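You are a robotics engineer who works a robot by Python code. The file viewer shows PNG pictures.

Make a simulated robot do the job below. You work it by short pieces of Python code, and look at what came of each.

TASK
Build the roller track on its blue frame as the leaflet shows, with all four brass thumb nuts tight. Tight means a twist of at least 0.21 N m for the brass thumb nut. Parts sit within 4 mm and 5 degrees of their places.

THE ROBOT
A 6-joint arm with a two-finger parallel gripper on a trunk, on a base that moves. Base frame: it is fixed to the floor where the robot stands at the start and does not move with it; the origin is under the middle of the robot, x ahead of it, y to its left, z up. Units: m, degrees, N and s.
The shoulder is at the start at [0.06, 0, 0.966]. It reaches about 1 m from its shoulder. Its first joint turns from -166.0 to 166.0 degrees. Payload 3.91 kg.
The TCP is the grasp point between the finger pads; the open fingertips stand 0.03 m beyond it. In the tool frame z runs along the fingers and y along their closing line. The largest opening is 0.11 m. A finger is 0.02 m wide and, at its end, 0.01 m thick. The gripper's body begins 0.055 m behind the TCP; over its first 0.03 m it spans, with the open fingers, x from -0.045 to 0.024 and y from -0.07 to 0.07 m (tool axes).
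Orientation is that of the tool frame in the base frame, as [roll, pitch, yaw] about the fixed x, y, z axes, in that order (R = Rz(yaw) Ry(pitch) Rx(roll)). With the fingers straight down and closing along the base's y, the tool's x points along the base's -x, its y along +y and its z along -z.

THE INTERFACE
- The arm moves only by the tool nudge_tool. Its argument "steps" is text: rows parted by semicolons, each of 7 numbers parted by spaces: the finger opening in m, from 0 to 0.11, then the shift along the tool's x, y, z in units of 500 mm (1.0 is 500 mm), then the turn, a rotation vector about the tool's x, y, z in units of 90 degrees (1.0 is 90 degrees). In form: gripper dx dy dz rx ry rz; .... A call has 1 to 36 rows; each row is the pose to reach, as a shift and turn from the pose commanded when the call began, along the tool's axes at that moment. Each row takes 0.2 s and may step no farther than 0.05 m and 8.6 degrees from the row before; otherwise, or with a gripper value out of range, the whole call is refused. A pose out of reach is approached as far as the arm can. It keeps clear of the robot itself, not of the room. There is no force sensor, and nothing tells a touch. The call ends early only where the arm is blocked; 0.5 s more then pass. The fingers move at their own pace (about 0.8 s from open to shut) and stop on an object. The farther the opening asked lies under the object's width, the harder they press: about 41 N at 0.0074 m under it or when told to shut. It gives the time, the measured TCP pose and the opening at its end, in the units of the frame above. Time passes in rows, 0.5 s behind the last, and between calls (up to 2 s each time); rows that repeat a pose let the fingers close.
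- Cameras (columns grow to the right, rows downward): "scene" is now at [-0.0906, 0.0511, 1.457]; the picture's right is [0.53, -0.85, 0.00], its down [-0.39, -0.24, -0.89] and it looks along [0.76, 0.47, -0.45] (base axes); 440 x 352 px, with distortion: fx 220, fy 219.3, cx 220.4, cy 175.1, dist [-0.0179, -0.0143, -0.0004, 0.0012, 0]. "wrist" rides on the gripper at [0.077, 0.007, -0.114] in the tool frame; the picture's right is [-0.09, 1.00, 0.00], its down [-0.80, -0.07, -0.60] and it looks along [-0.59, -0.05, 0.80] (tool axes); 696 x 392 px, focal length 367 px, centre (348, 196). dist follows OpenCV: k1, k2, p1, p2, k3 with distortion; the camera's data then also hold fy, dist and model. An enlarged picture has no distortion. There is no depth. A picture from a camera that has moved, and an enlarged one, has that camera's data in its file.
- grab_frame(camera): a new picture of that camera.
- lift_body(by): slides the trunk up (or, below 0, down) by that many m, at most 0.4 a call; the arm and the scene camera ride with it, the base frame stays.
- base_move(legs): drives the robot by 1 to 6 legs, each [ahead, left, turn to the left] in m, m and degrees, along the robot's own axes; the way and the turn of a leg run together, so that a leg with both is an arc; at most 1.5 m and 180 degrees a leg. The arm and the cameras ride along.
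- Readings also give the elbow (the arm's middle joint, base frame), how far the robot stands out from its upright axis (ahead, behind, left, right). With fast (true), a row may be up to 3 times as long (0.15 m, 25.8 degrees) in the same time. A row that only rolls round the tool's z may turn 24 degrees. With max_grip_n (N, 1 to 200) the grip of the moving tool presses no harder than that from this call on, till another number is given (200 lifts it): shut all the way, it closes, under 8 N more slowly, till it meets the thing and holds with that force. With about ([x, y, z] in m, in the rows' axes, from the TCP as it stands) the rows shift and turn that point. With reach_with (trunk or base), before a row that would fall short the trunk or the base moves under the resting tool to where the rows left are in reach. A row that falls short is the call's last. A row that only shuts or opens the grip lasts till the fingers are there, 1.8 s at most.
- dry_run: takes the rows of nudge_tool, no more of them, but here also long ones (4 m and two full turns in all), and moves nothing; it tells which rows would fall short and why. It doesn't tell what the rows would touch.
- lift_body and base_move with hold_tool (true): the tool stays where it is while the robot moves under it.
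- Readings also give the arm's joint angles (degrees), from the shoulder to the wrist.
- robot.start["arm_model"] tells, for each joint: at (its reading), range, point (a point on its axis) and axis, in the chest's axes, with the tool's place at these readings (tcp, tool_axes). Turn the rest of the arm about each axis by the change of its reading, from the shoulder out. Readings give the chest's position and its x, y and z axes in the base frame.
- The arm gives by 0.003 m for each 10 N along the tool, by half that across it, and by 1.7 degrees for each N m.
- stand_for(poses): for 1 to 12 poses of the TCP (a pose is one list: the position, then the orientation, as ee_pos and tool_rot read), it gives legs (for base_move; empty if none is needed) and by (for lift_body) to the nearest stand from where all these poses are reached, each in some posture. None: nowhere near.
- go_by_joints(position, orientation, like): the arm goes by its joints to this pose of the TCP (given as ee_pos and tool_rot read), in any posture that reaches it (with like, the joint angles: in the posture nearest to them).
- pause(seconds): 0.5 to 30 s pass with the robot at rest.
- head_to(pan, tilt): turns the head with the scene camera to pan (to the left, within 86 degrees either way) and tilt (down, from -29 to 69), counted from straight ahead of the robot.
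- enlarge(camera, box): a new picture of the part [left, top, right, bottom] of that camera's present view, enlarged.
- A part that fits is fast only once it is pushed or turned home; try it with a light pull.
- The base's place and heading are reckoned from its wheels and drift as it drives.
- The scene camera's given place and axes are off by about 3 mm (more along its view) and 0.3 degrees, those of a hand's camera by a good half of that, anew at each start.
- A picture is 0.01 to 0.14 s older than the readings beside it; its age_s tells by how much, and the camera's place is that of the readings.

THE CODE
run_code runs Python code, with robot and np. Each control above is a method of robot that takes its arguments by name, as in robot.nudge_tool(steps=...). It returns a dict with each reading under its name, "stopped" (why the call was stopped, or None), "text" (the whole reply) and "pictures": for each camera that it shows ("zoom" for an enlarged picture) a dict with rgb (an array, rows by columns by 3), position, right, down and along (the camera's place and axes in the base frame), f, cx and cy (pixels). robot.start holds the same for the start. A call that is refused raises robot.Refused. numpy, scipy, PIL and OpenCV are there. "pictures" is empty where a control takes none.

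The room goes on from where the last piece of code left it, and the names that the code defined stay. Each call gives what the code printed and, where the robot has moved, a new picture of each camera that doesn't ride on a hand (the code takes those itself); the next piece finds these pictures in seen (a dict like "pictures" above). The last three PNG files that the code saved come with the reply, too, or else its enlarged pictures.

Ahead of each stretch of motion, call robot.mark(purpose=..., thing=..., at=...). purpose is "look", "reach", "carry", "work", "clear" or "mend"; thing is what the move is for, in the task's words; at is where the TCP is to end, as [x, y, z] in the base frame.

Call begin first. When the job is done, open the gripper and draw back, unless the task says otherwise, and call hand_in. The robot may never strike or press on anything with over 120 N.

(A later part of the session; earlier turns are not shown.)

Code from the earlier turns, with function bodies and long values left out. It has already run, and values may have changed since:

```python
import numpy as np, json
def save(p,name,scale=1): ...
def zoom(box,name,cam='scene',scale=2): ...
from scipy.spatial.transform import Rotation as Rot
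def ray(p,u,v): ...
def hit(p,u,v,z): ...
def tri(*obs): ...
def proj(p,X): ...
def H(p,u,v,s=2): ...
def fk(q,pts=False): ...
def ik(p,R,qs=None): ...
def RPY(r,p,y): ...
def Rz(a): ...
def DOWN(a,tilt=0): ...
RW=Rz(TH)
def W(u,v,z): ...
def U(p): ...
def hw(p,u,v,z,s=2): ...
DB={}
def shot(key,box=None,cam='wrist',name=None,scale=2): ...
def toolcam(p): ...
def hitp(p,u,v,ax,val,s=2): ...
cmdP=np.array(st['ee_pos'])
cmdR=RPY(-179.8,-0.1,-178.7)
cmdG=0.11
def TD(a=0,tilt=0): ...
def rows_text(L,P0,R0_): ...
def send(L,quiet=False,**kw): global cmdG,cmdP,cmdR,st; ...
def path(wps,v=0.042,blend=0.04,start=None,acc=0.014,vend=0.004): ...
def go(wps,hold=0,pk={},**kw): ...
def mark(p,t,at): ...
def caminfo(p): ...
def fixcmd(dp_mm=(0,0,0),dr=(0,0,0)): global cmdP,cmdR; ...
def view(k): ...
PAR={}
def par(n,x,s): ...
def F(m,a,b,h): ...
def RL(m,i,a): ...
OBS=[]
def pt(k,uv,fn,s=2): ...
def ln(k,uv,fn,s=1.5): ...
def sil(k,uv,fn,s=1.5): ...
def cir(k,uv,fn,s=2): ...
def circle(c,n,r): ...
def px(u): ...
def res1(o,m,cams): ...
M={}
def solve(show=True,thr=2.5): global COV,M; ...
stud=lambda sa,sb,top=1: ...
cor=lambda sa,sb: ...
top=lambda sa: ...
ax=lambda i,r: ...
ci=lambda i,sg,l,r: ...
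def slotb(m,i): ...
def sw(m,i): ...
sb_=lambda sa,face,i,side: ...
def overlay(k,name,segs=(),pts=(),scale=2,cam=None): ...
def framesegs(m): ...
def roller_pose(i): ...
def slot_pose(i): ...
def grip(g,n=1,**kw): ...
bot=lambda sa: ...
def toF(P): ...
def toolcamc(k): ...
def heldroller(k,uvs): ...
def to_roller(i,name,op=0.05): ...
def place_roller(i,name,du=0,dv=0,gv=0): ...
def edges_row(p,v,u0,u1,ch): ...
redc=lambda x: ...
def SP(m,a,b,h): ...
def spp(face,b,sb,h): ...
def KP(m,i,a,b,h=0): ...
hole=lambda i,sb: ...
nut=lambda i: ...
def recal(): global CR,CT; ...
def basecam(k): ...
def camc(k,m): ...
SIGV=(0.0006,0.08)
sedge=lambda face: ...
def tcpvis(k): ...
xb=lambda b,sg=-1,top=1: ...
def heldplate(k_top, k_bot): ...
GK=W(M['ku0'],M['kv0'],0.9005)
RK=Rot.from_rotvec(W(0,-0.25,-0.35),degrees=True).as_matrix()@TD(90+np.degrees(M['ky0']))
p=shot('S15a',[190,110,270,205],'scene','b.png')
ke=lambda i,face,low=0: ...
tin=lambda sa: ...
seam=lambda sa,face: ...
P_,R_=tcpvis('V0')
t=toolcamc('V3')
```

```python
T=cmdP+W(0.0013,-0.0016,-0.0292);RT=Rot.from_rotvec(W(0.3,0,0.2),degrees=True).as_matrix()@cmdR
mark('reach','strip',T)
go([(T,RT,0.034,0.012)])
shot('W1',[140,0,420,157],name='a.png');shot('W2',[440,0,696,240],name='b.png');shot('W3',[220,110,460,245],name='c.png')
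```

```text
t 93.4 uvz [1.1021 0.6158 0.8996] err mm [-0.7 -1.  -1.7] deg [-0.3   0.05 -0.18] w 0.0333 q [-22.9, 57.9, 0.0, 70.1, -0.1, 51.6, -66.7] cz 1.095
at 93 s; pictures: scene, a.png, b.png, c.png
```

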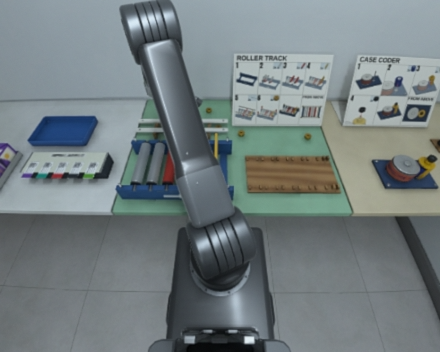

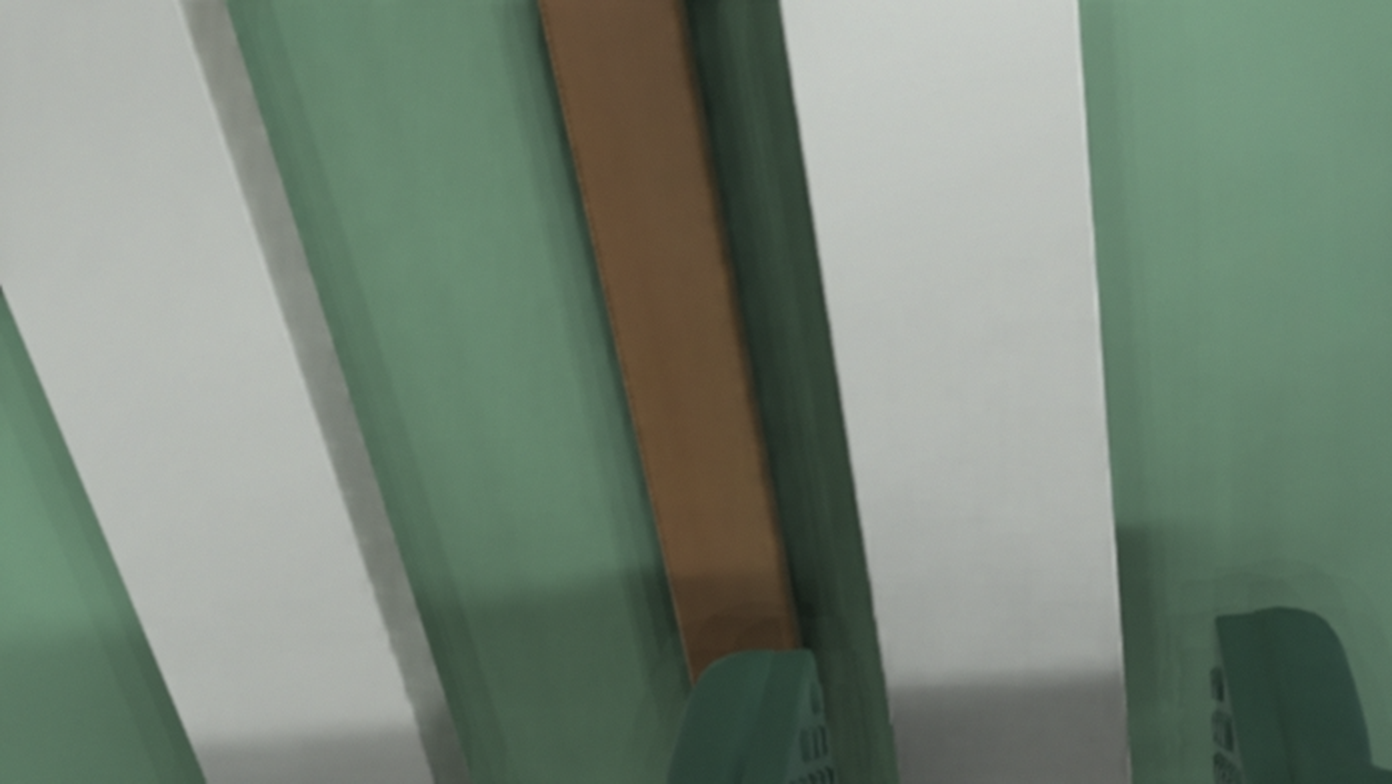

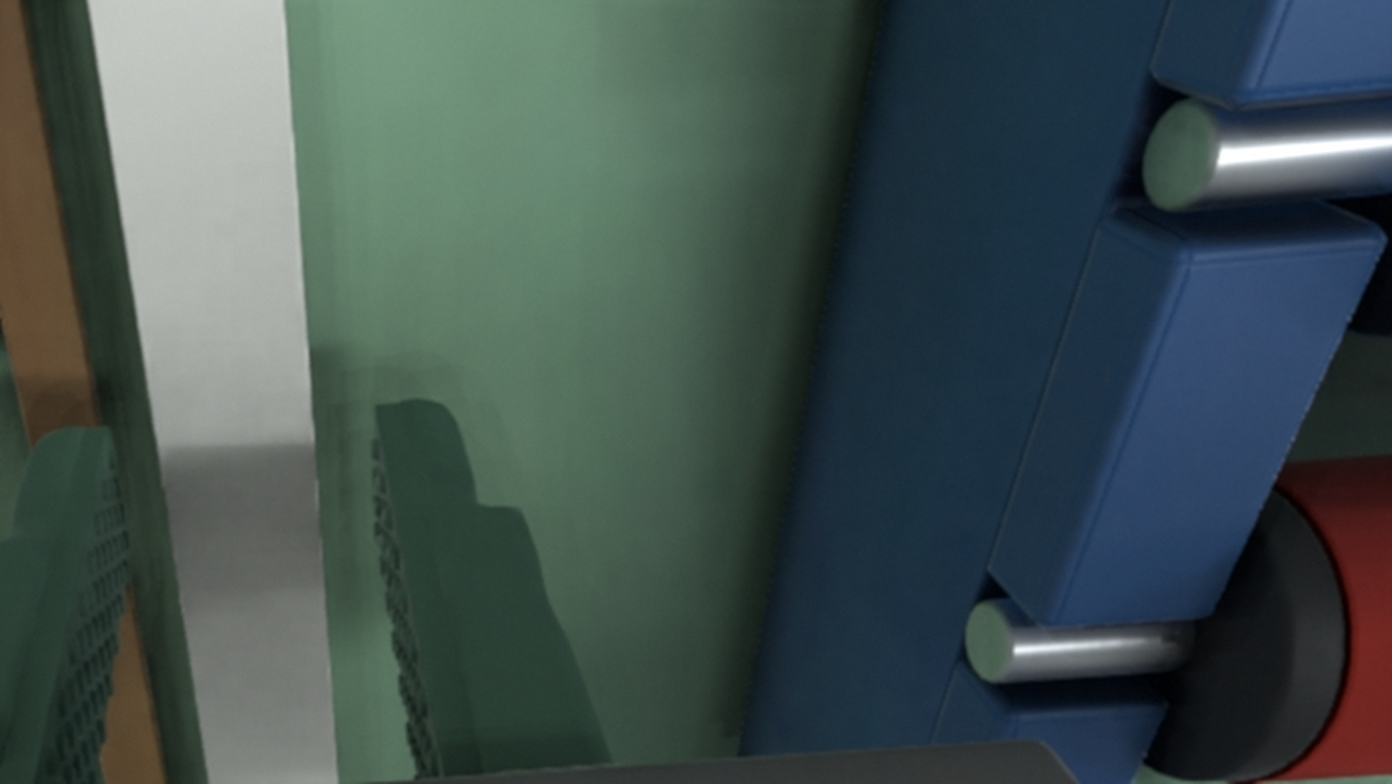

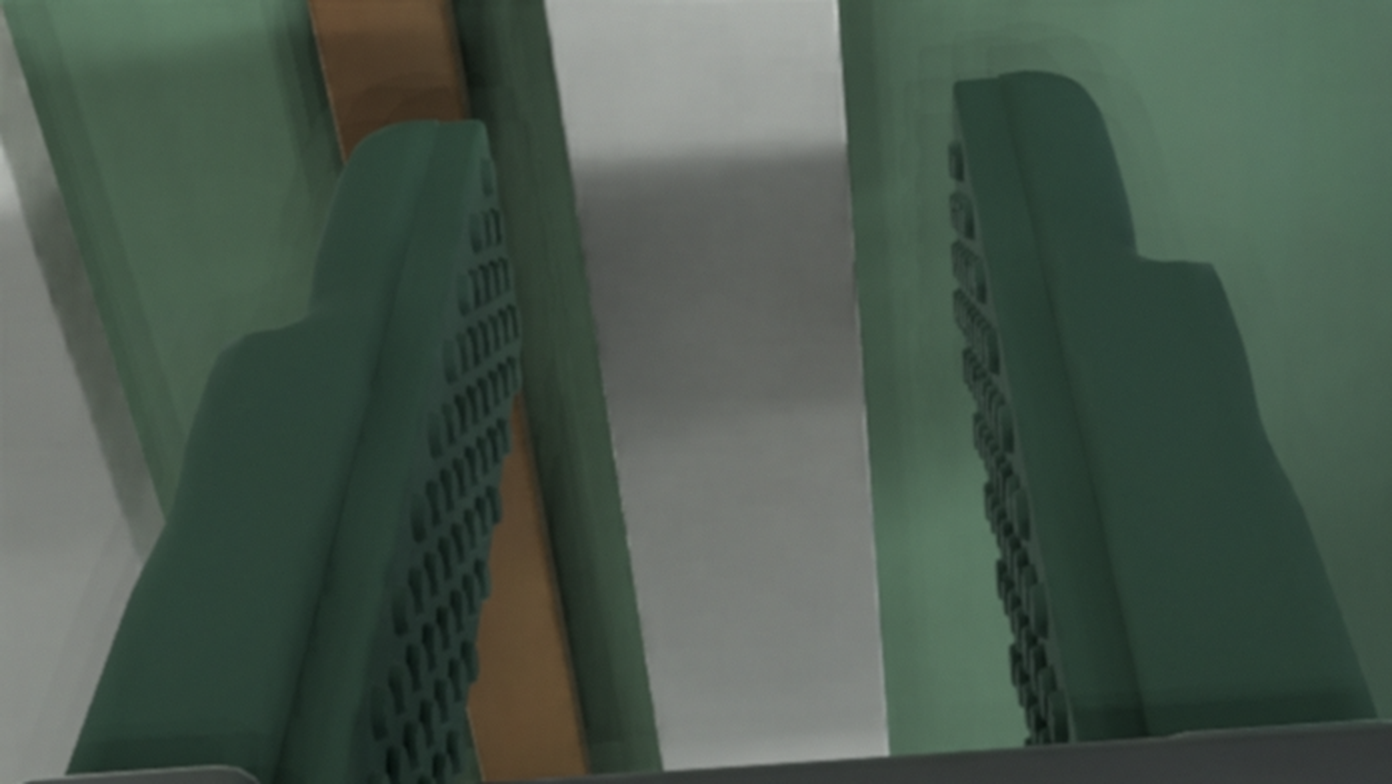

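```python
OBS[:]=[o for o in OBS if (o[0],o[2]) not in [('N2',(513,770)),('V2',(977,738))]]
for k,uv,a in [('W1',(3,293),(1,1)),('W1',(207,780),(1,1)),('W1',(180,5),(1,-1)),('W1',(436,780),(1,-1)),('W1',(228,5),(1,-1,1)),('W1',(472,780),(1,-1,1)),('W1',(780,5),(0,1)),('W1',(1079,5),(0,-1)),('W3',(545,5),(0,1)),('W3',(662,765),(0,1)),('W3',(837,5),(0,-1)),('W3',(888,750),(0,-1))]: ln(k,uv,ke(*a),1.5)
for uv in [(1370,275),(1222,595)]: ln('W2',uv,tin(1),2.5)
for uv in [(1163,15),(1092,250),(995,552),(936,730)]: ln('W2',uv,seam(1,1),2)
slotedge=lambda i,side:(lambda m:(F(m,-.2,slotb(m,i)+side*(m['s']/2+0.0003),m['H']-0.0003),F(m,.2,slotb(m,i)+side*(m['s']/2+0.0003),m['H']-0.0003)))
ln('W2',(1130,622),slotedge(3,-1),2);ln('W2',(1310,101),slotedge(4,-1),2.5)
solve(show=['f','zt','w','k','Wk','Tk'])
P_,R_=tcpvis('W1');print(P_,U(cmdP),Rot.from_matrix(R_@(RW.T@TD(90+np.degrees(M['ky0']))).T).as_rotvec(degrees=True))
KIN=[R_.T@(KP(M,0,0,s*M['Bh'])-P_) for s in (-1,0,1)];print('strip in tool',KIN)
mark('reach','strip',cmdP);grip(0.008)
shot('X1',[140,0,420,157],name='a.png');shot('X2',[440,0,696,240],name='b.png');shot('X3',[220,110,460,245],name='c.png')
```

```text
cost 195.0928800621293 n 429
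fu=891.5±0.4, fv=604.9±0.4, fy=-4.8±1.2, zt=834.7±1.4, wt0=0.1±0.4, wr0=-0.0±1.1, wt1=-2.2±0.9, wr1=2.3±0.9, wt2=-2.1±1.1, wr2=1.5±1.0, ku0=1101.5±0.3, kv0=618.4±0.4, ky0=-5.5±1.3, ku1=1161.4±0.4, kv1=618.2±0.5, ky1=-4.4±1.6, kz=876.9±1.4, Wk=19.9±0.1, Tk=7.7±0.2
[1.101  0.6171 0.8994] [1.1028 0.6168 0.9013] [ 0.0357 -0.2767 -0.182 ]
strip in tool [array([ 0.1836, -0.001 ,  0.0224]), array([-0.0013, -0.0004,  0.0225]), array([-0.1863,  0.0002,  0.0226])]
t 94.2 uvz [1.102  0.6156 0.8997] err mm [-0.8 -1.2 -1.6] deg [-0.3   0.05  0.32] w 0.0191 q [-22.8, 57.9, 0.0, 70.0, -0.1, 51.7, -67.2] cz 1.095
at 94 s; pictures: scene, a.png, b.png, c.png
```

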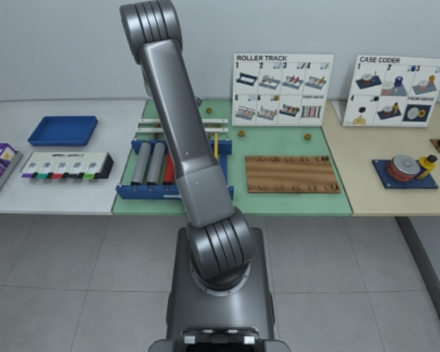

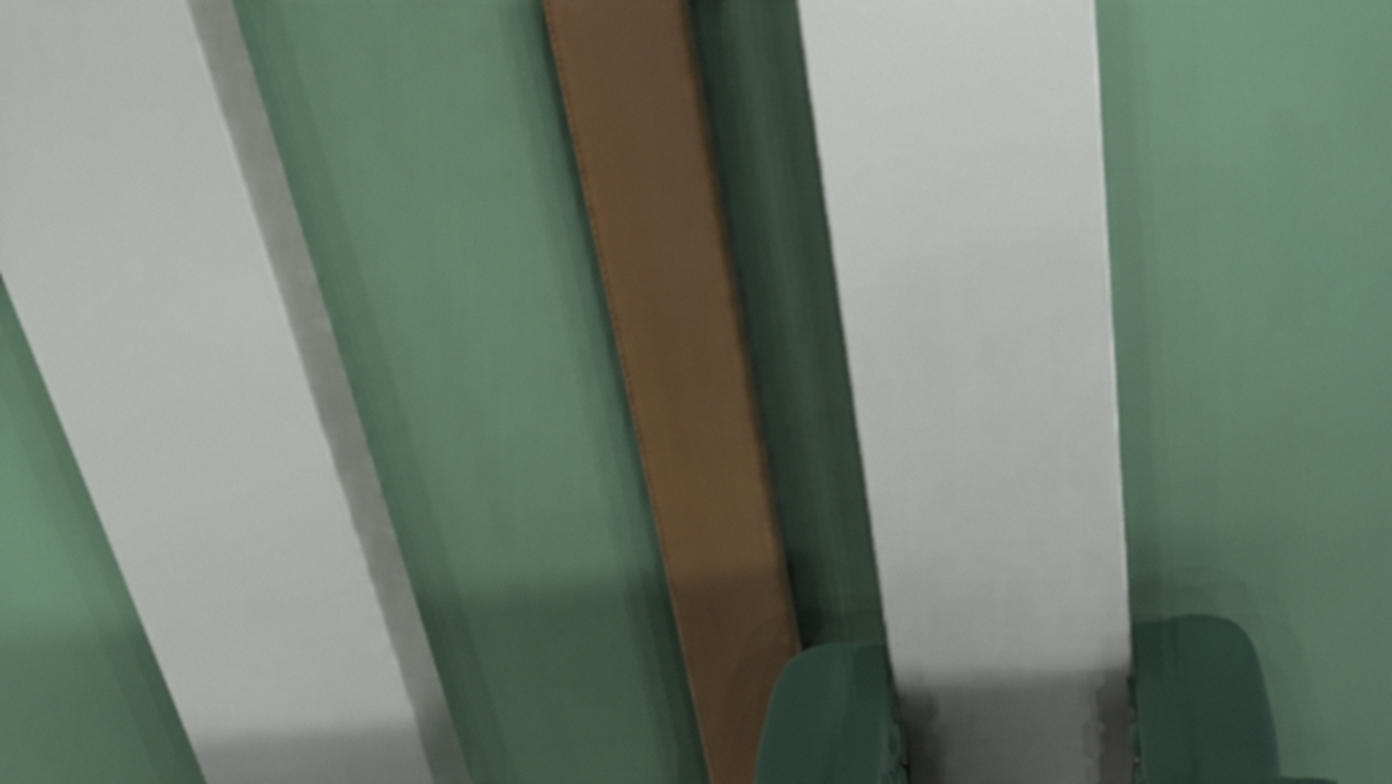

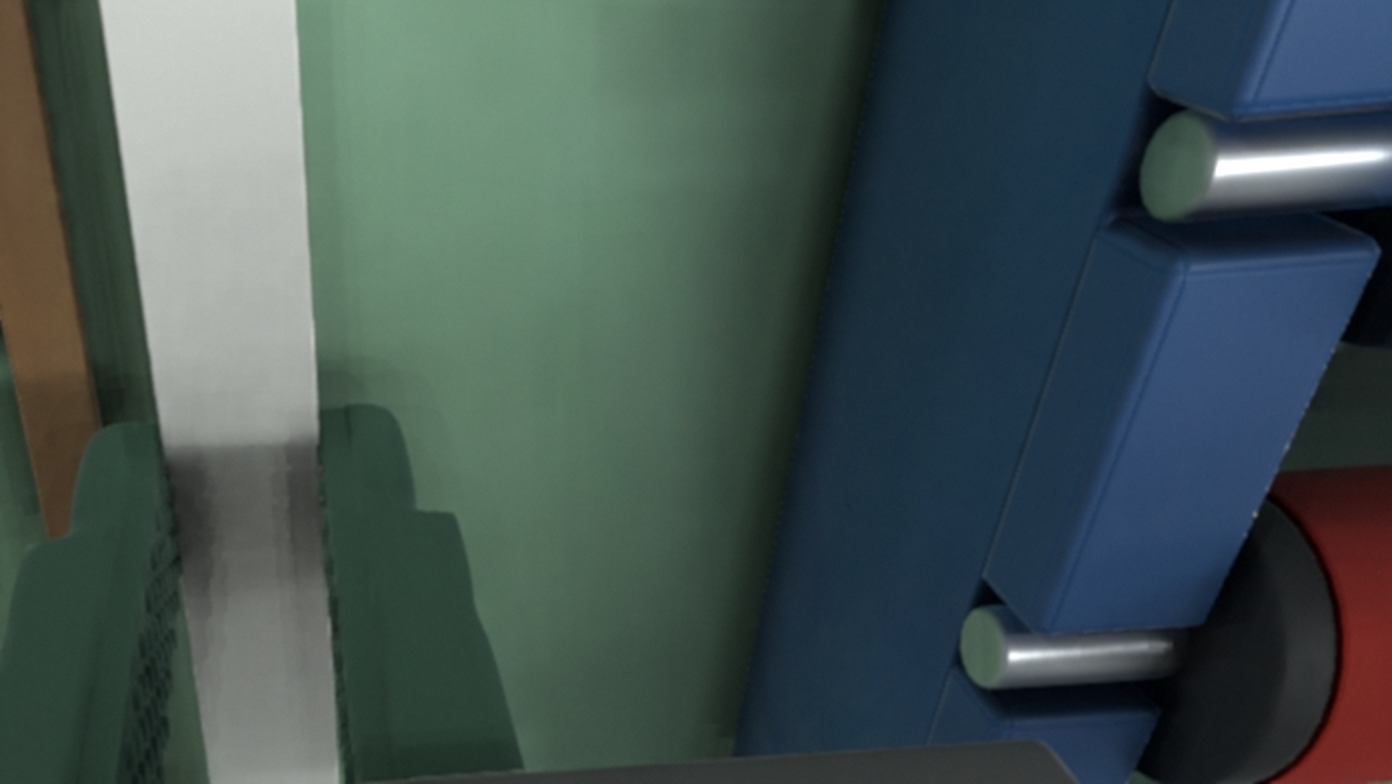

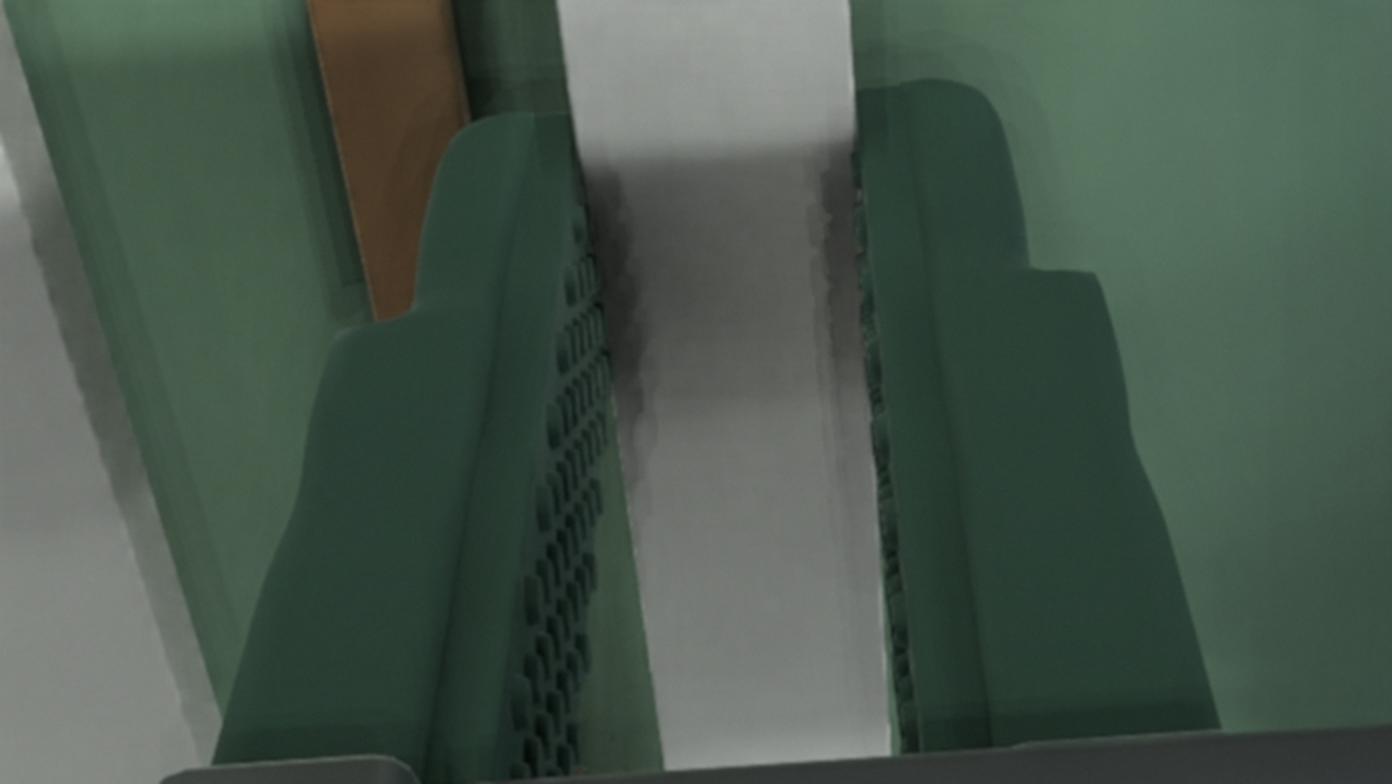

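```python
zs_top=M['zt']+M['H']+M['Hs'];print(zs_top)
Cb=F(M,M['A'],0,0)
hov=W(Cb[0]+0.003,Cb[1]-0.0013,zs_top+0.005+0.0302+0.001)
mark('carry','strip',hov-[0,0,0.027])
go([(np.r_[cmdP[:2],0.972],None,None,0.02),(np.r_[hov[:2],0.972]+W(0.004,0,0),None,None,0.02),(hov,None,None,0.006)],pk=dict(blend=0.025))
shot('Y0',name='a.png')
p=shot('S16a',[125,115,165,147],'scene','b.png');p['view']='S16'
p=shot('S16b',[205,115,245,147],'scene','c.png');p['view']='S16'
```

```text
0.9263382648705307
t 96.8 uvz [1.0036 0.6033 0.9604] err mm [-0.9  0.3 -2.1] deg [-0.3   0.05  0.32] w 0.0191 q [-25.8, 43.3, 0.0, 88.5, -0.1, 48.0, -64.2] cz 1.095
at 97 s; pictures: scene, a.png, b.png, c.png
```

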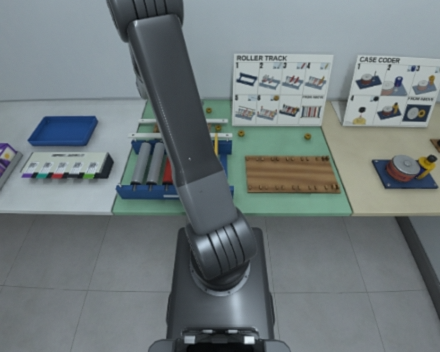

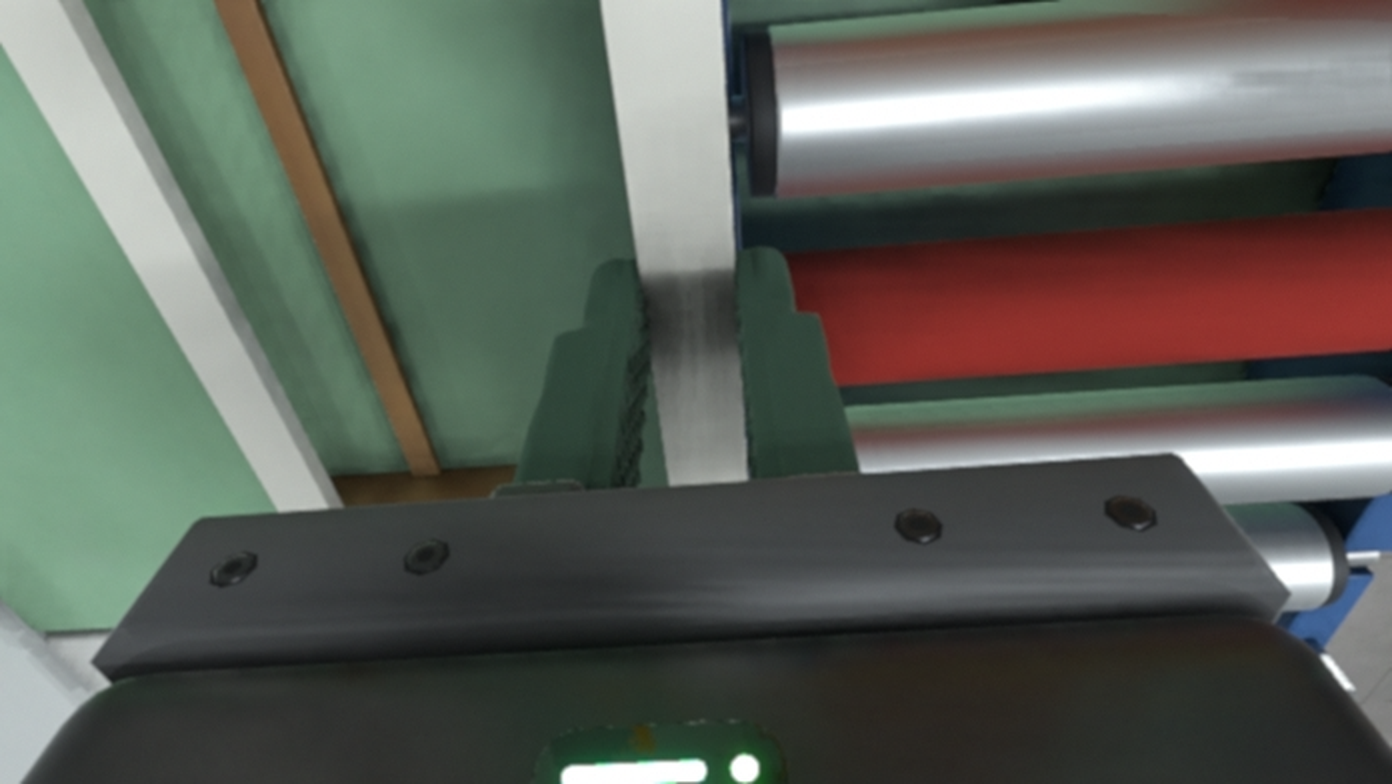

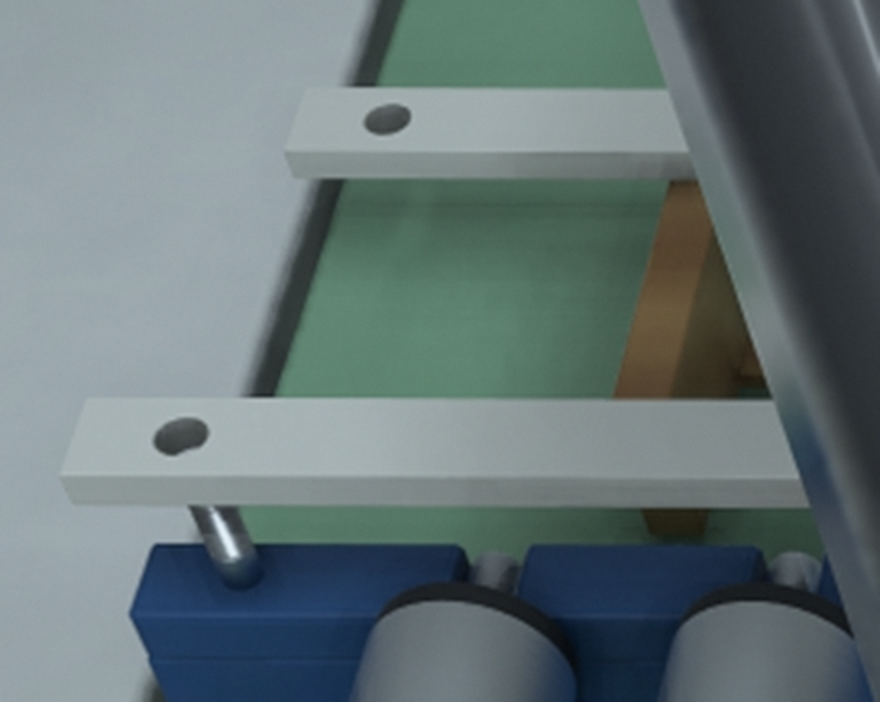

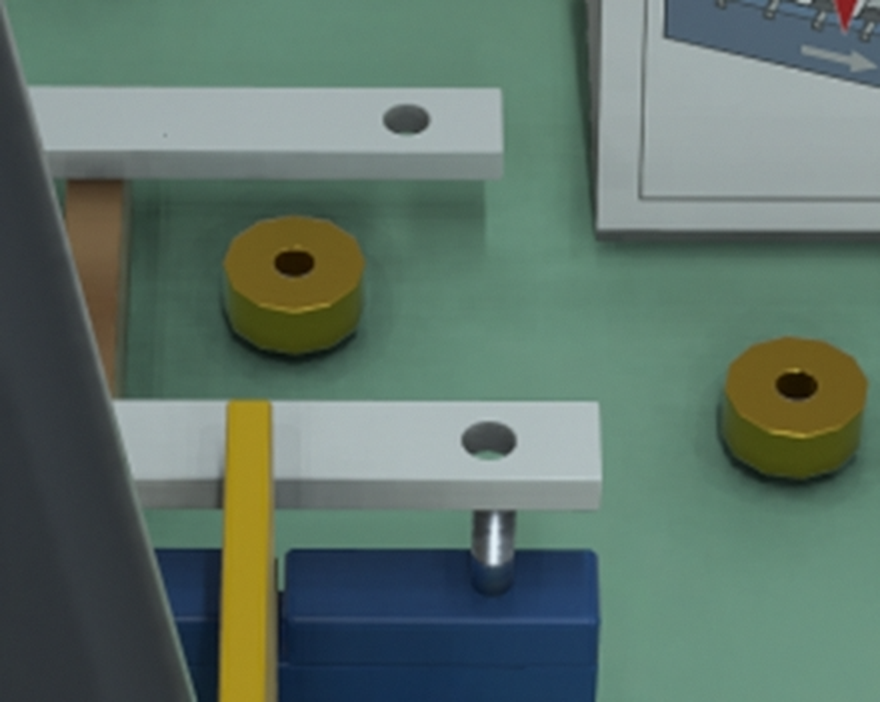

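```python
shot('Y1',[230,0,450,124],name='a.png');shot('Y2',[0,0,300,260],name='b.png');shot('Y3',[560,220,696,360],name='c.png');shot('Y4',[250,120,470,244])
```

```text
at 97 s; pictures: a.png, b.png, c.png
```

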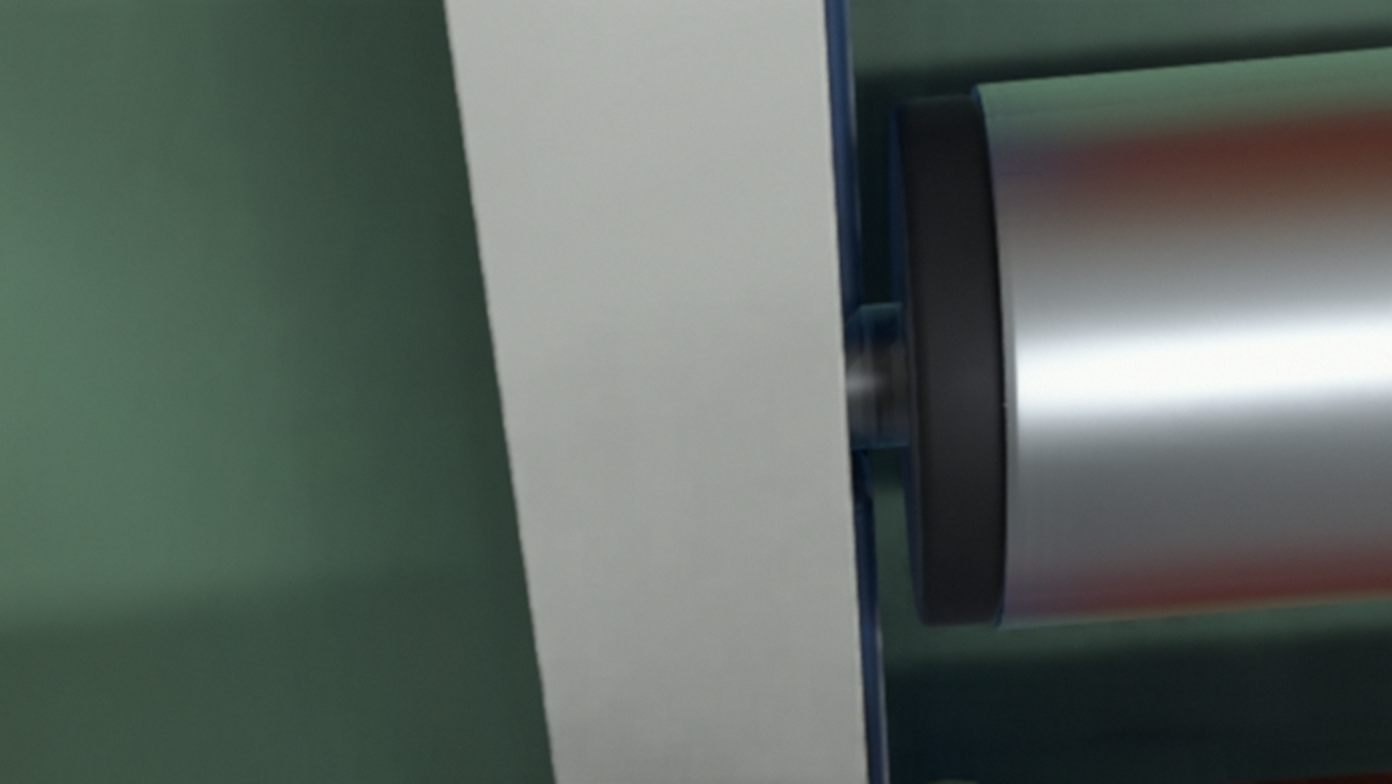

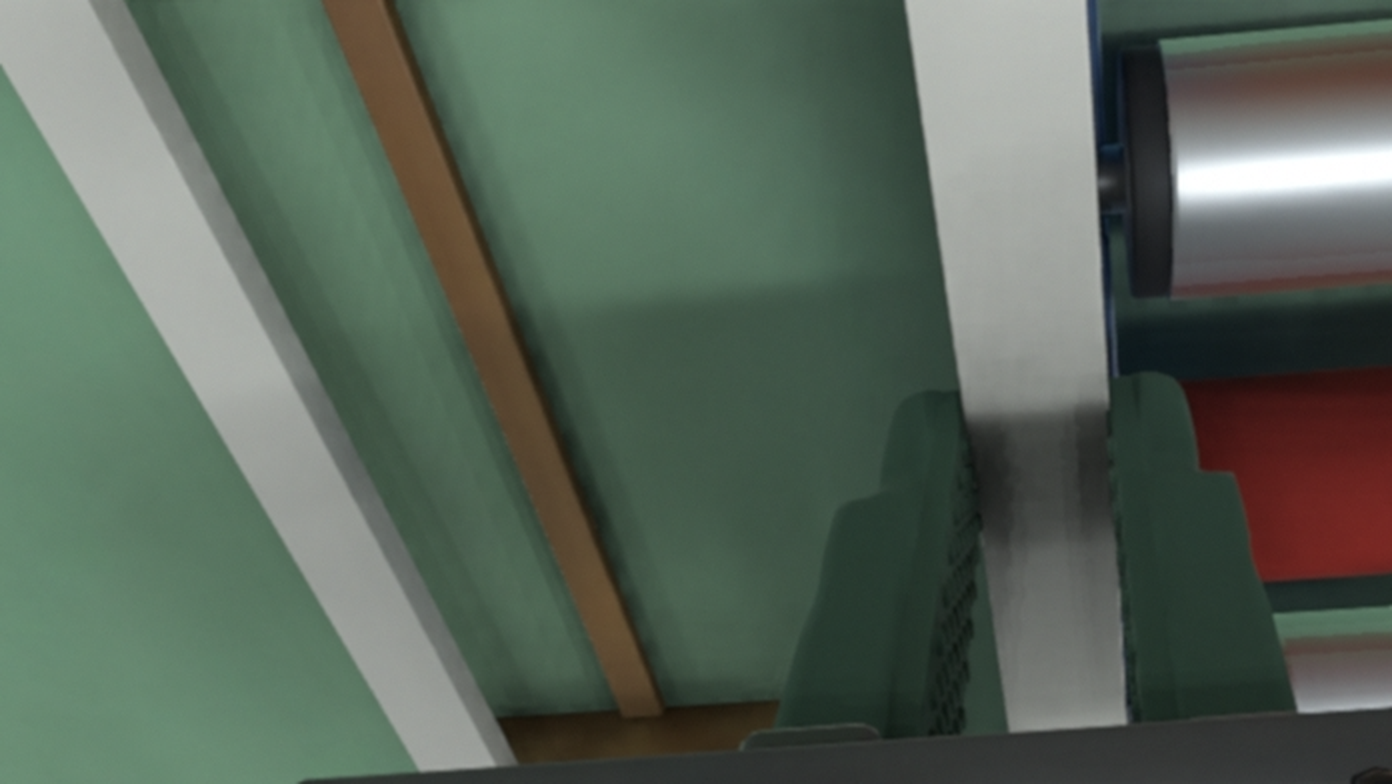

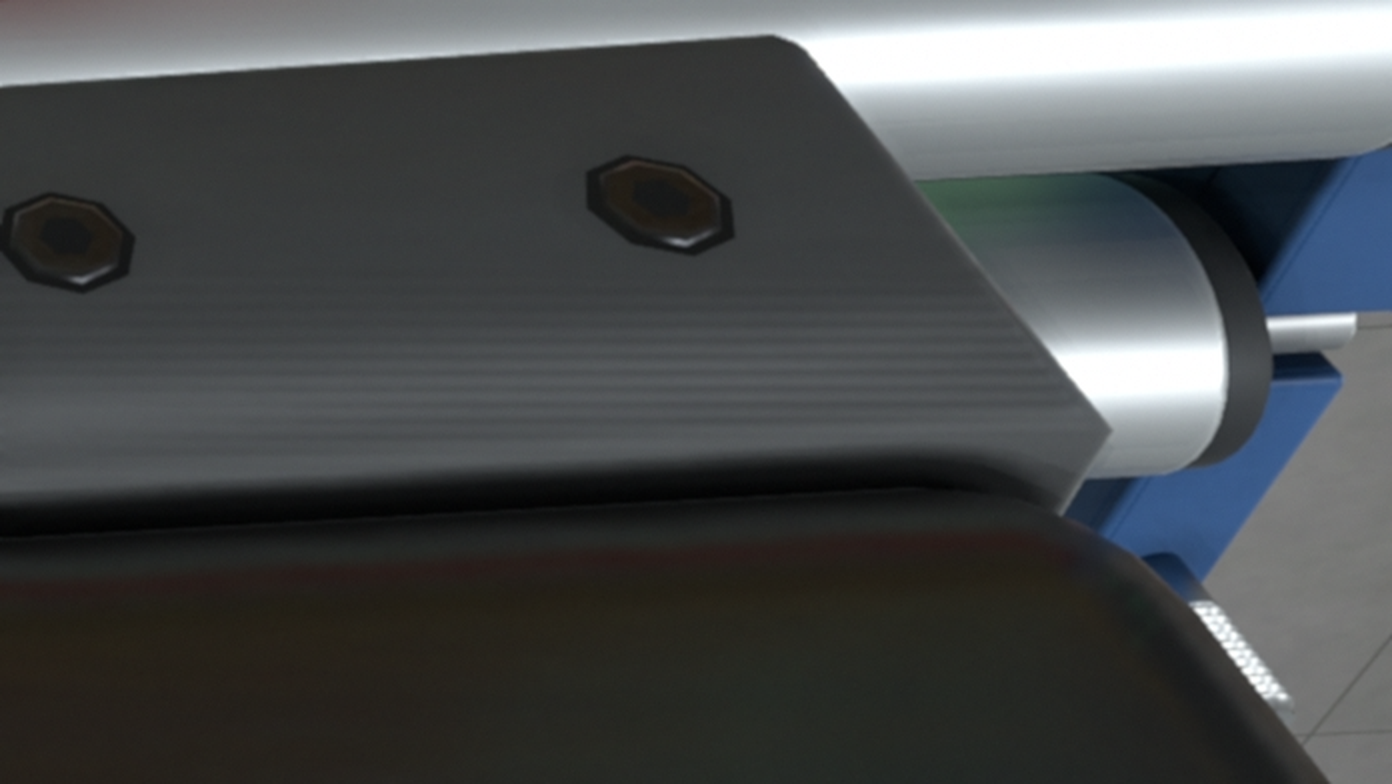

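```python
def held(n,a,h):
    for s,x,sg in [('a',a,.01),('b',0,.01),('h',h,.01),('y',0,.02),('p',0,.02)]: par(n+s,x,sg)
    return lambda m,da,db,dh=0:F(m,m[n+'a']+da-m[n+'y']*db,m[n+'b']+db+m[n+'y']*da,m[n+'h']+dh+m[n+'p']*db)
def hedge(fn,face,low=0): return lambda m:(fn(m,face*m['Wk']/2,-.1,-low*m['Tk']),fn(m,face*m['Wk']/2,.1,-low*m['Tk']))
def hhole(fn,sb): return lambda m:fn(m,0,sb*m['Bh'])
h1=held('h1',0.112,0.104)
pt('S16a',(181,437),hhole(h1,1),1.5);pt('S16b',(489,440),hhole(h1,-1),1.5)
for k,uv,a in [('S16a',(400,399),(1,)),('S16a',(400,506),(-1,1)),('S16b',(350,402),(1,)),('S16b',(350,509),(-1,1)),('Y1',(445,5),(1,)),('Y1',(555,780),(1,)),('Y1',(824,5),(-1,)),('Y1',(868,780),(-1,)),('Y2',(1008,728),(1,)),('Y2',(1126,720),(-1,))]: ln(k,uv,hedge(h1,*a),1.5)
pt('S16a',(388,119),hole(1,1),1.5);pt('S16b',(406,120),hole(1,-1),1.5);pt('S16b',(294,262),nut(1),1.5);pt('S16b',(796,384),nut(3),1.5)
for k,uv in [('S16a',(300,545)),('S16a',(640,546)),('S16b',(400,550))]: ln(k,uv,top(1),1.5)
for k,uv in [('S16a',(250,659)),('S16b',(400,665))]: ln(k,uv,seam(1,-1),2)
def studsil(k,uv,sa,sb,s=1.5): sil(k,uv,lambda m:(stud(sa,sb,0)(m),stud(sa,sb,1)(m),m['rs']),s)
par('rs',0.0039,.001)
studsil('S16b',(472,530),1,-1);studsil('S16b',(515,530),1,-1);studsil('S16a',(194,516),1,1);studsil('S16a',(245,520),1,1);studsil('C2',(403,665),1,-1);studsil('C2',(472,665),1,-1)
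ln('Y1',(850,10),tin(1),2);ln('Y1',(889,775),tin(1),2)
for uv,a in [((2,68),(1,1)),((421,770),(1,1)),((128,5),(1,-1,1)),((517,762),(1,-1,1))]: ln('Y2',uv,ke(*a),2)
ln('Y3',(1320,410),tin(-1),2.5);ln('Y3',(1210,570),tin(-1),2.5);ln('Y3',(1310,313),slotedge(1,-1),2)
solve(show=['f','zt','h1','rs','Bh','Bs','Hs','H','A'])
def report(fn,sa):
    for sb in (-1,1): print('hole minus stud top (a,b,h of underside) mm',((toF(fn(M,0,sb*M['Bh'],-M['Tk']))-toF(stud(sa,sb)(M)))*1000).round(2))
report(h1,1)
P_,R_=tcpvis('Y1');print(toF(P_),toF(U(cmdP)),Rot.from_matrix(R_@(RW.T@TD(90+np.degrees(M['fy']))).T).as_rotvec(degrees=True),R_.T@(h1(M,0,0)-P_))
```

```text
cost 209.64846823391406 n 471
big ('W2', 'l', (1163, 15)) [5.3]
fu=891.3±0.3, fv=604.7±0.3, fy=-4.7±1.1, zt=834.6±1.4, A=110.0±0.1, H=68.5±0.2, Bs=185.2±0.2, Hs=23.2±0.2, A_t0=-0.1±0.5, A_r0=0.6±1.1, A_t1=-0.1±0.5, A_r1=-0.7±0.9, A_t2=-0.4±0.5, A_r2=-0.4±0.9, Hp=88.3±0.5, Bh=185.2±0.2, Hn=16.2±0.4, h1a=112.8±0.2, h1b=1.6±0.3, h1h=102.5±0.3, h1y=0.6±1.8, h1p=0.2±2.1, rs=4.0±0.1
hole minus stud top (a,b,h of underside) mm [2.91 1.58 3.2 ]
hole minus stud top (a,b,h of underside) mm [2.69 1.54 3.29]
[ 0.1128 -0.0004  0.1253] [ 0.1132 -0.0012  0.1279] [ 0.0629 -0.1641  0.2882] [-0.002   0.0001  0.0228]
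at 97 s; pictures: none, as the robot has not moved
```

```python
T=cmdP+W(-0.0028,-0.0016,-0.001)
mark('carry','strip',T-[0,0,0.025])
go([(T,None,None,0.002)])
shot('Z1',[230,0,450,124],name='a.png');shot('Z2',[0,0,300,260])
p=shot('S17a',[125,115,165,147],'scene','b.png');p['view']='S17'
p=shot('S17b',[205,115,245,147],'scene','c.png');p['view']='S17'
```

```text
t 97.6 uvz [0.9988 0.6012 0.9604] err mm [-2.9 -0.2 -1.1] deg [-0.3   0.05  0.32] w 0.0191 q [-25.7, 42.9, 0.0, 89.3, -0.1, 47.5, -64.3] cz 1.095
at 98 s; pictures: scene, a.png, b.png, c.png
```

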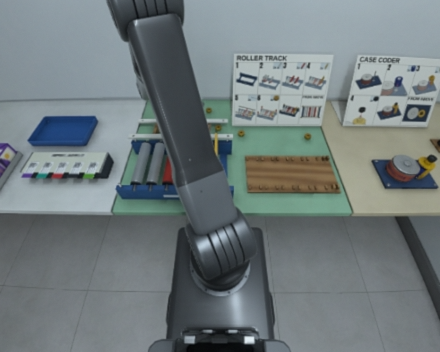

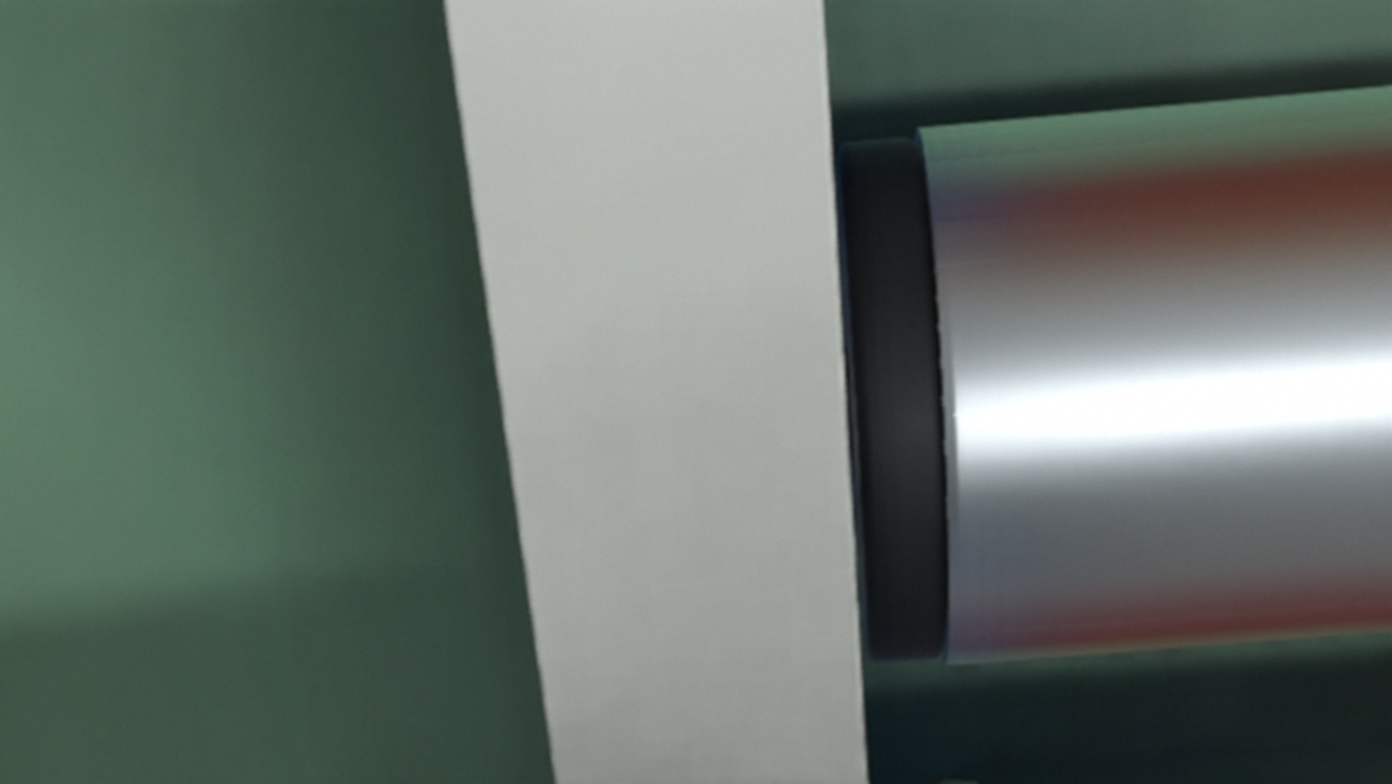

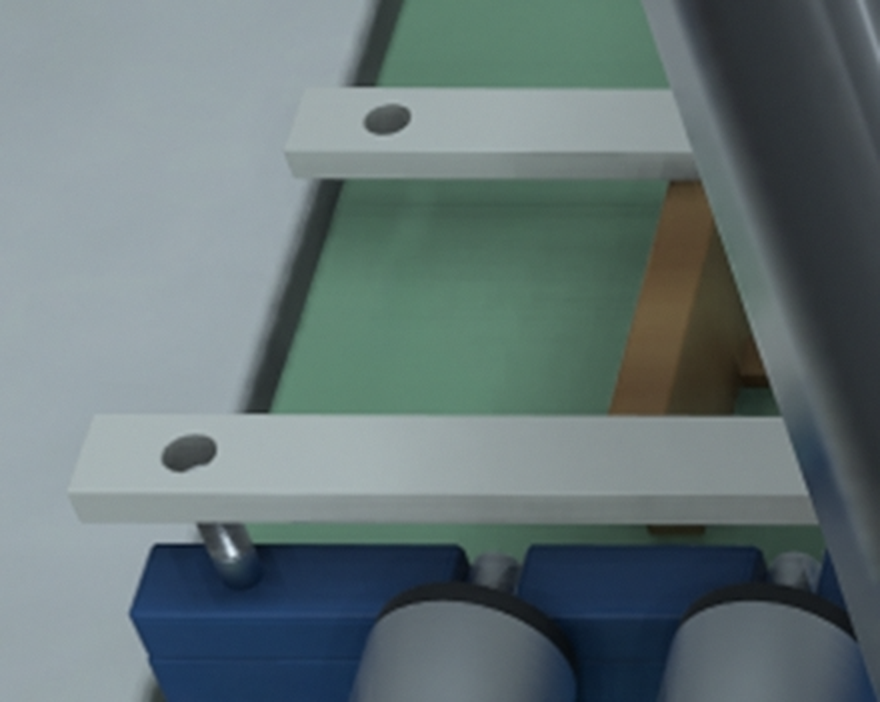

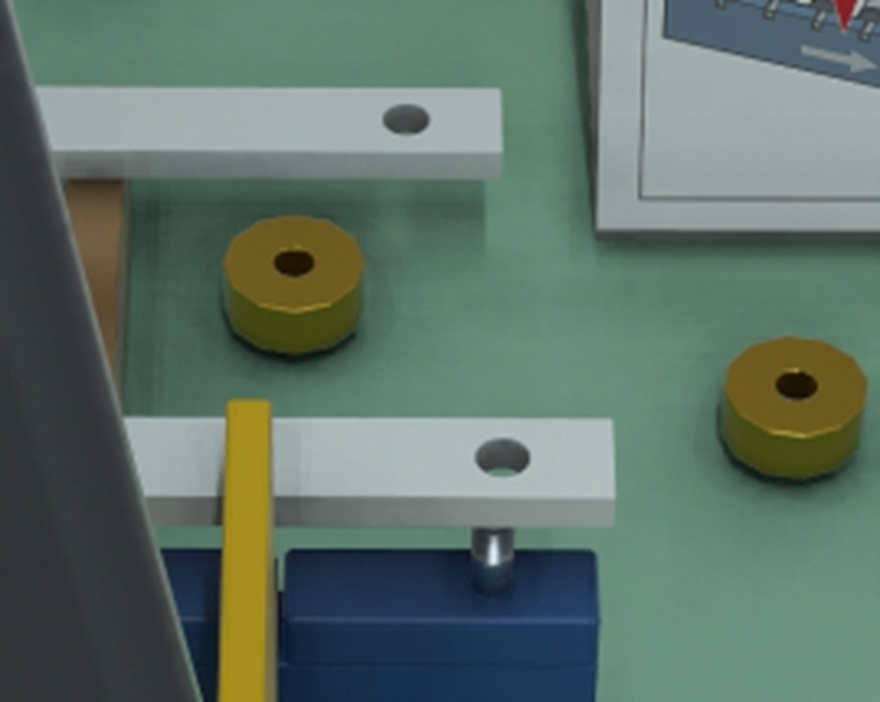

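```python
from scipy.ndimage import map_coordinates, gaussian_filter
def snap(k,uv,n,rng=6,chan=None):
    """strongest edge near uv (2x px) along the normal n; returns 2x px"""
    im=gaussian_filter(DB[k]['rgb'].astype(float),(0.7,0.7,0));x=px(uv)-0.5;n=np.array(n,float)/np.linalg.norm(n);tg=np.array([-n[1],n[0]])
    s=np.arange(-rng,rng+.01,0.25);pr=0
    for o in np.linspace(-4,4,9):
        q=x+np.outer(s,n)+o*tg;pr=pr+np.stack([map_coordinates(im[:,:,c],[q[:,1],q[:,0]],order=1,mode='nearest') for c in range(3)],1)
    g=np.linalg.norm(np.gradient(pr,axis=0),axis=1);i=np.argmax(g);lo,hi=max(i-6,0),min(i+7,len(s));w=np.clip(g[lo:hi]-g[i]*0.5,0,None)
    e=x+n*(w@s[lo:hi])/w.sum();return tuple(((e+0.5)*2-0.5).round(1))
def autoln(k,fn,rows=None,cols=None,rng=6,s=1.5,m=None):
    c=camc(k,m or M);a,b=proj(c,np.array(fn(m or M)))*2-0.5;d=(b-a)/np.linalg.norm(b-a);out=[]
    for j,vals in ((1,rows),(0,cols)):
        for v in vals or []:
            uv=a+d*(v-a[j])/d[j];e=snap(k,uv,(-d[1],d[0]),rng);ln(k,e,fn,s);out.append(tuple(map(float,e)))
    return out
def initview(k):
    vw=view(k)
    for j in range(3):
        if f'{vw}_t{j}' not in PAR: par(f'{vw}_t{j}',0,SIGV[0]);par(f'{vw}_r{j}',0,np.radians(SIGV[1]))
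print(snap('Y1',(445,10),(1,0)),snap('Y1',(824,10),(1,0)),snap('Y2',(30,118),(1,-.6)))
print(autoln('Z2',ke(1,1),rows=[110,740],rng=8),autoln('Z2',ke(1,-1,1),rows=[20,740],rng=8))
h2=held('h2',0.109,0.102)
pt('S17a',(189,453),hhole(h2,1),1.5);pt('S17b',(502,457),hhole(h2,-1),1.5)
for k,uv,a in [('S17a',(400,415),(1,)),('S17a',(400,523),(-1,1)),('S17b',(350,418),(1,)),('S17b',(350,526),(-1,1)),('Z1',(445,5),(1,)),('Z1',(555,780),(1,)),('Z1',(824,5),(-1,)),('Z1',(868,780),(-1,)),('Z2',(1008,728),(1,)),('Z2',(1126,720),(-1,))]: ln(k,uv,hedge(h2,*a),1.5)
for o in list(OBS):
    if o[0] in('S16a','S16b') and not any(getattr(c.cell_contents,'__closure__',None) is h1.__closure__ for c in (o[3].__closure__ or [])) : OBS.append((o[0].replace('16','17'),)+o[1:])
# landmark: rim of roller 4's tube
par('lu',0.982,.01);par('lv',0.576,.01)
rim=lambda m:(np.array([m['lu'],m['lv'],m['zt']+m['H']-m['D']+m['r']]),np.array([1.,0,0]),m['R'])
axl=lambda m:(rim(m)[0],rim(m)[0]+[-.1,0.0005,0],m['R'])
for k,pts,ss in [('Y1',[(995,250),(1004,450)],[(1000,83),(1030,628)]),('Z1',[(937,292),(945,488)],[(945,125),(975,664)])]:
    for uv in pts: cir(k,uv,rim,1.5)
    for uv in ss: sil(k,uv,axl,2)
solve(show=['h1','h2'])
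report(h1,1);report(h2,1)
```

```text
(np.float64(445.3), np.float64(10.0)) (np.float64(823.9), np.float64(10.0)) (np.float64(31.7), np.float64(117.0))
[(1.5, 109.8), (383.9, 740.7)] [(107.7, 19.6), (489.4, 740.2)]
cost 227.1635285367783 n 514
big ('W2', 'l', (1163, 15)) [5.6]
h1a=112.7±0.2, h1b=1.6±0.3, h1h=102.5±0.3, h1y=0.5±1.7, h1p=0.1±2.0, h2a=108.6±0.2, h2b=-0.7±0.3, h2h=102.4±0.3, h2y=-0.4±1.9, h2p=-0.6±2.1
hole minus stud top (a,b,h of underside) mm [2.84 1.53 3.3 ]
hole minus stud top (a,b,h of underside) mm [2.64 1.63 3.33]
hole minus stud top (a,b,h of underside) mm [-1.43 -0.75  3.28]
hole minus stud top (a,b,h of underside) mm [-1.27 -0.64  3.04]
at 98 s; pictures: none, as the robot has not moved
```

```python
T=cmdP+W(0.0011,0.0006,-0.009)
mark('carry','strip',T-[0,0,0.017])
send([(cmdP+W(0.0011,0.0006,-z),cmdR,cmdG) for z in (0.0005,0.0015,0.003,0.005,0.007,0.009)])
shot('a1',[230,0,450,124],name='a.png')
p=shot('S18a',[125,115,165,147],'scene','b.png');p['view']='S18'
p=shot('S18b',[205,115,245,147],'scene','c.png');p['view']='S18'
```

```text
t 99.2 uvz [1.0012 0.6024 0.9507] err mm [-1.7  0.4 -1.8] deg [-0.3   0.05  0.32] w 0.0191 q [-25.7, 44.0, 0.0, 89.2, -0.1, 46.5, -64.3] cz 1.095
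at 99 s; pictures: scene, a.png, b.png, c.png
```

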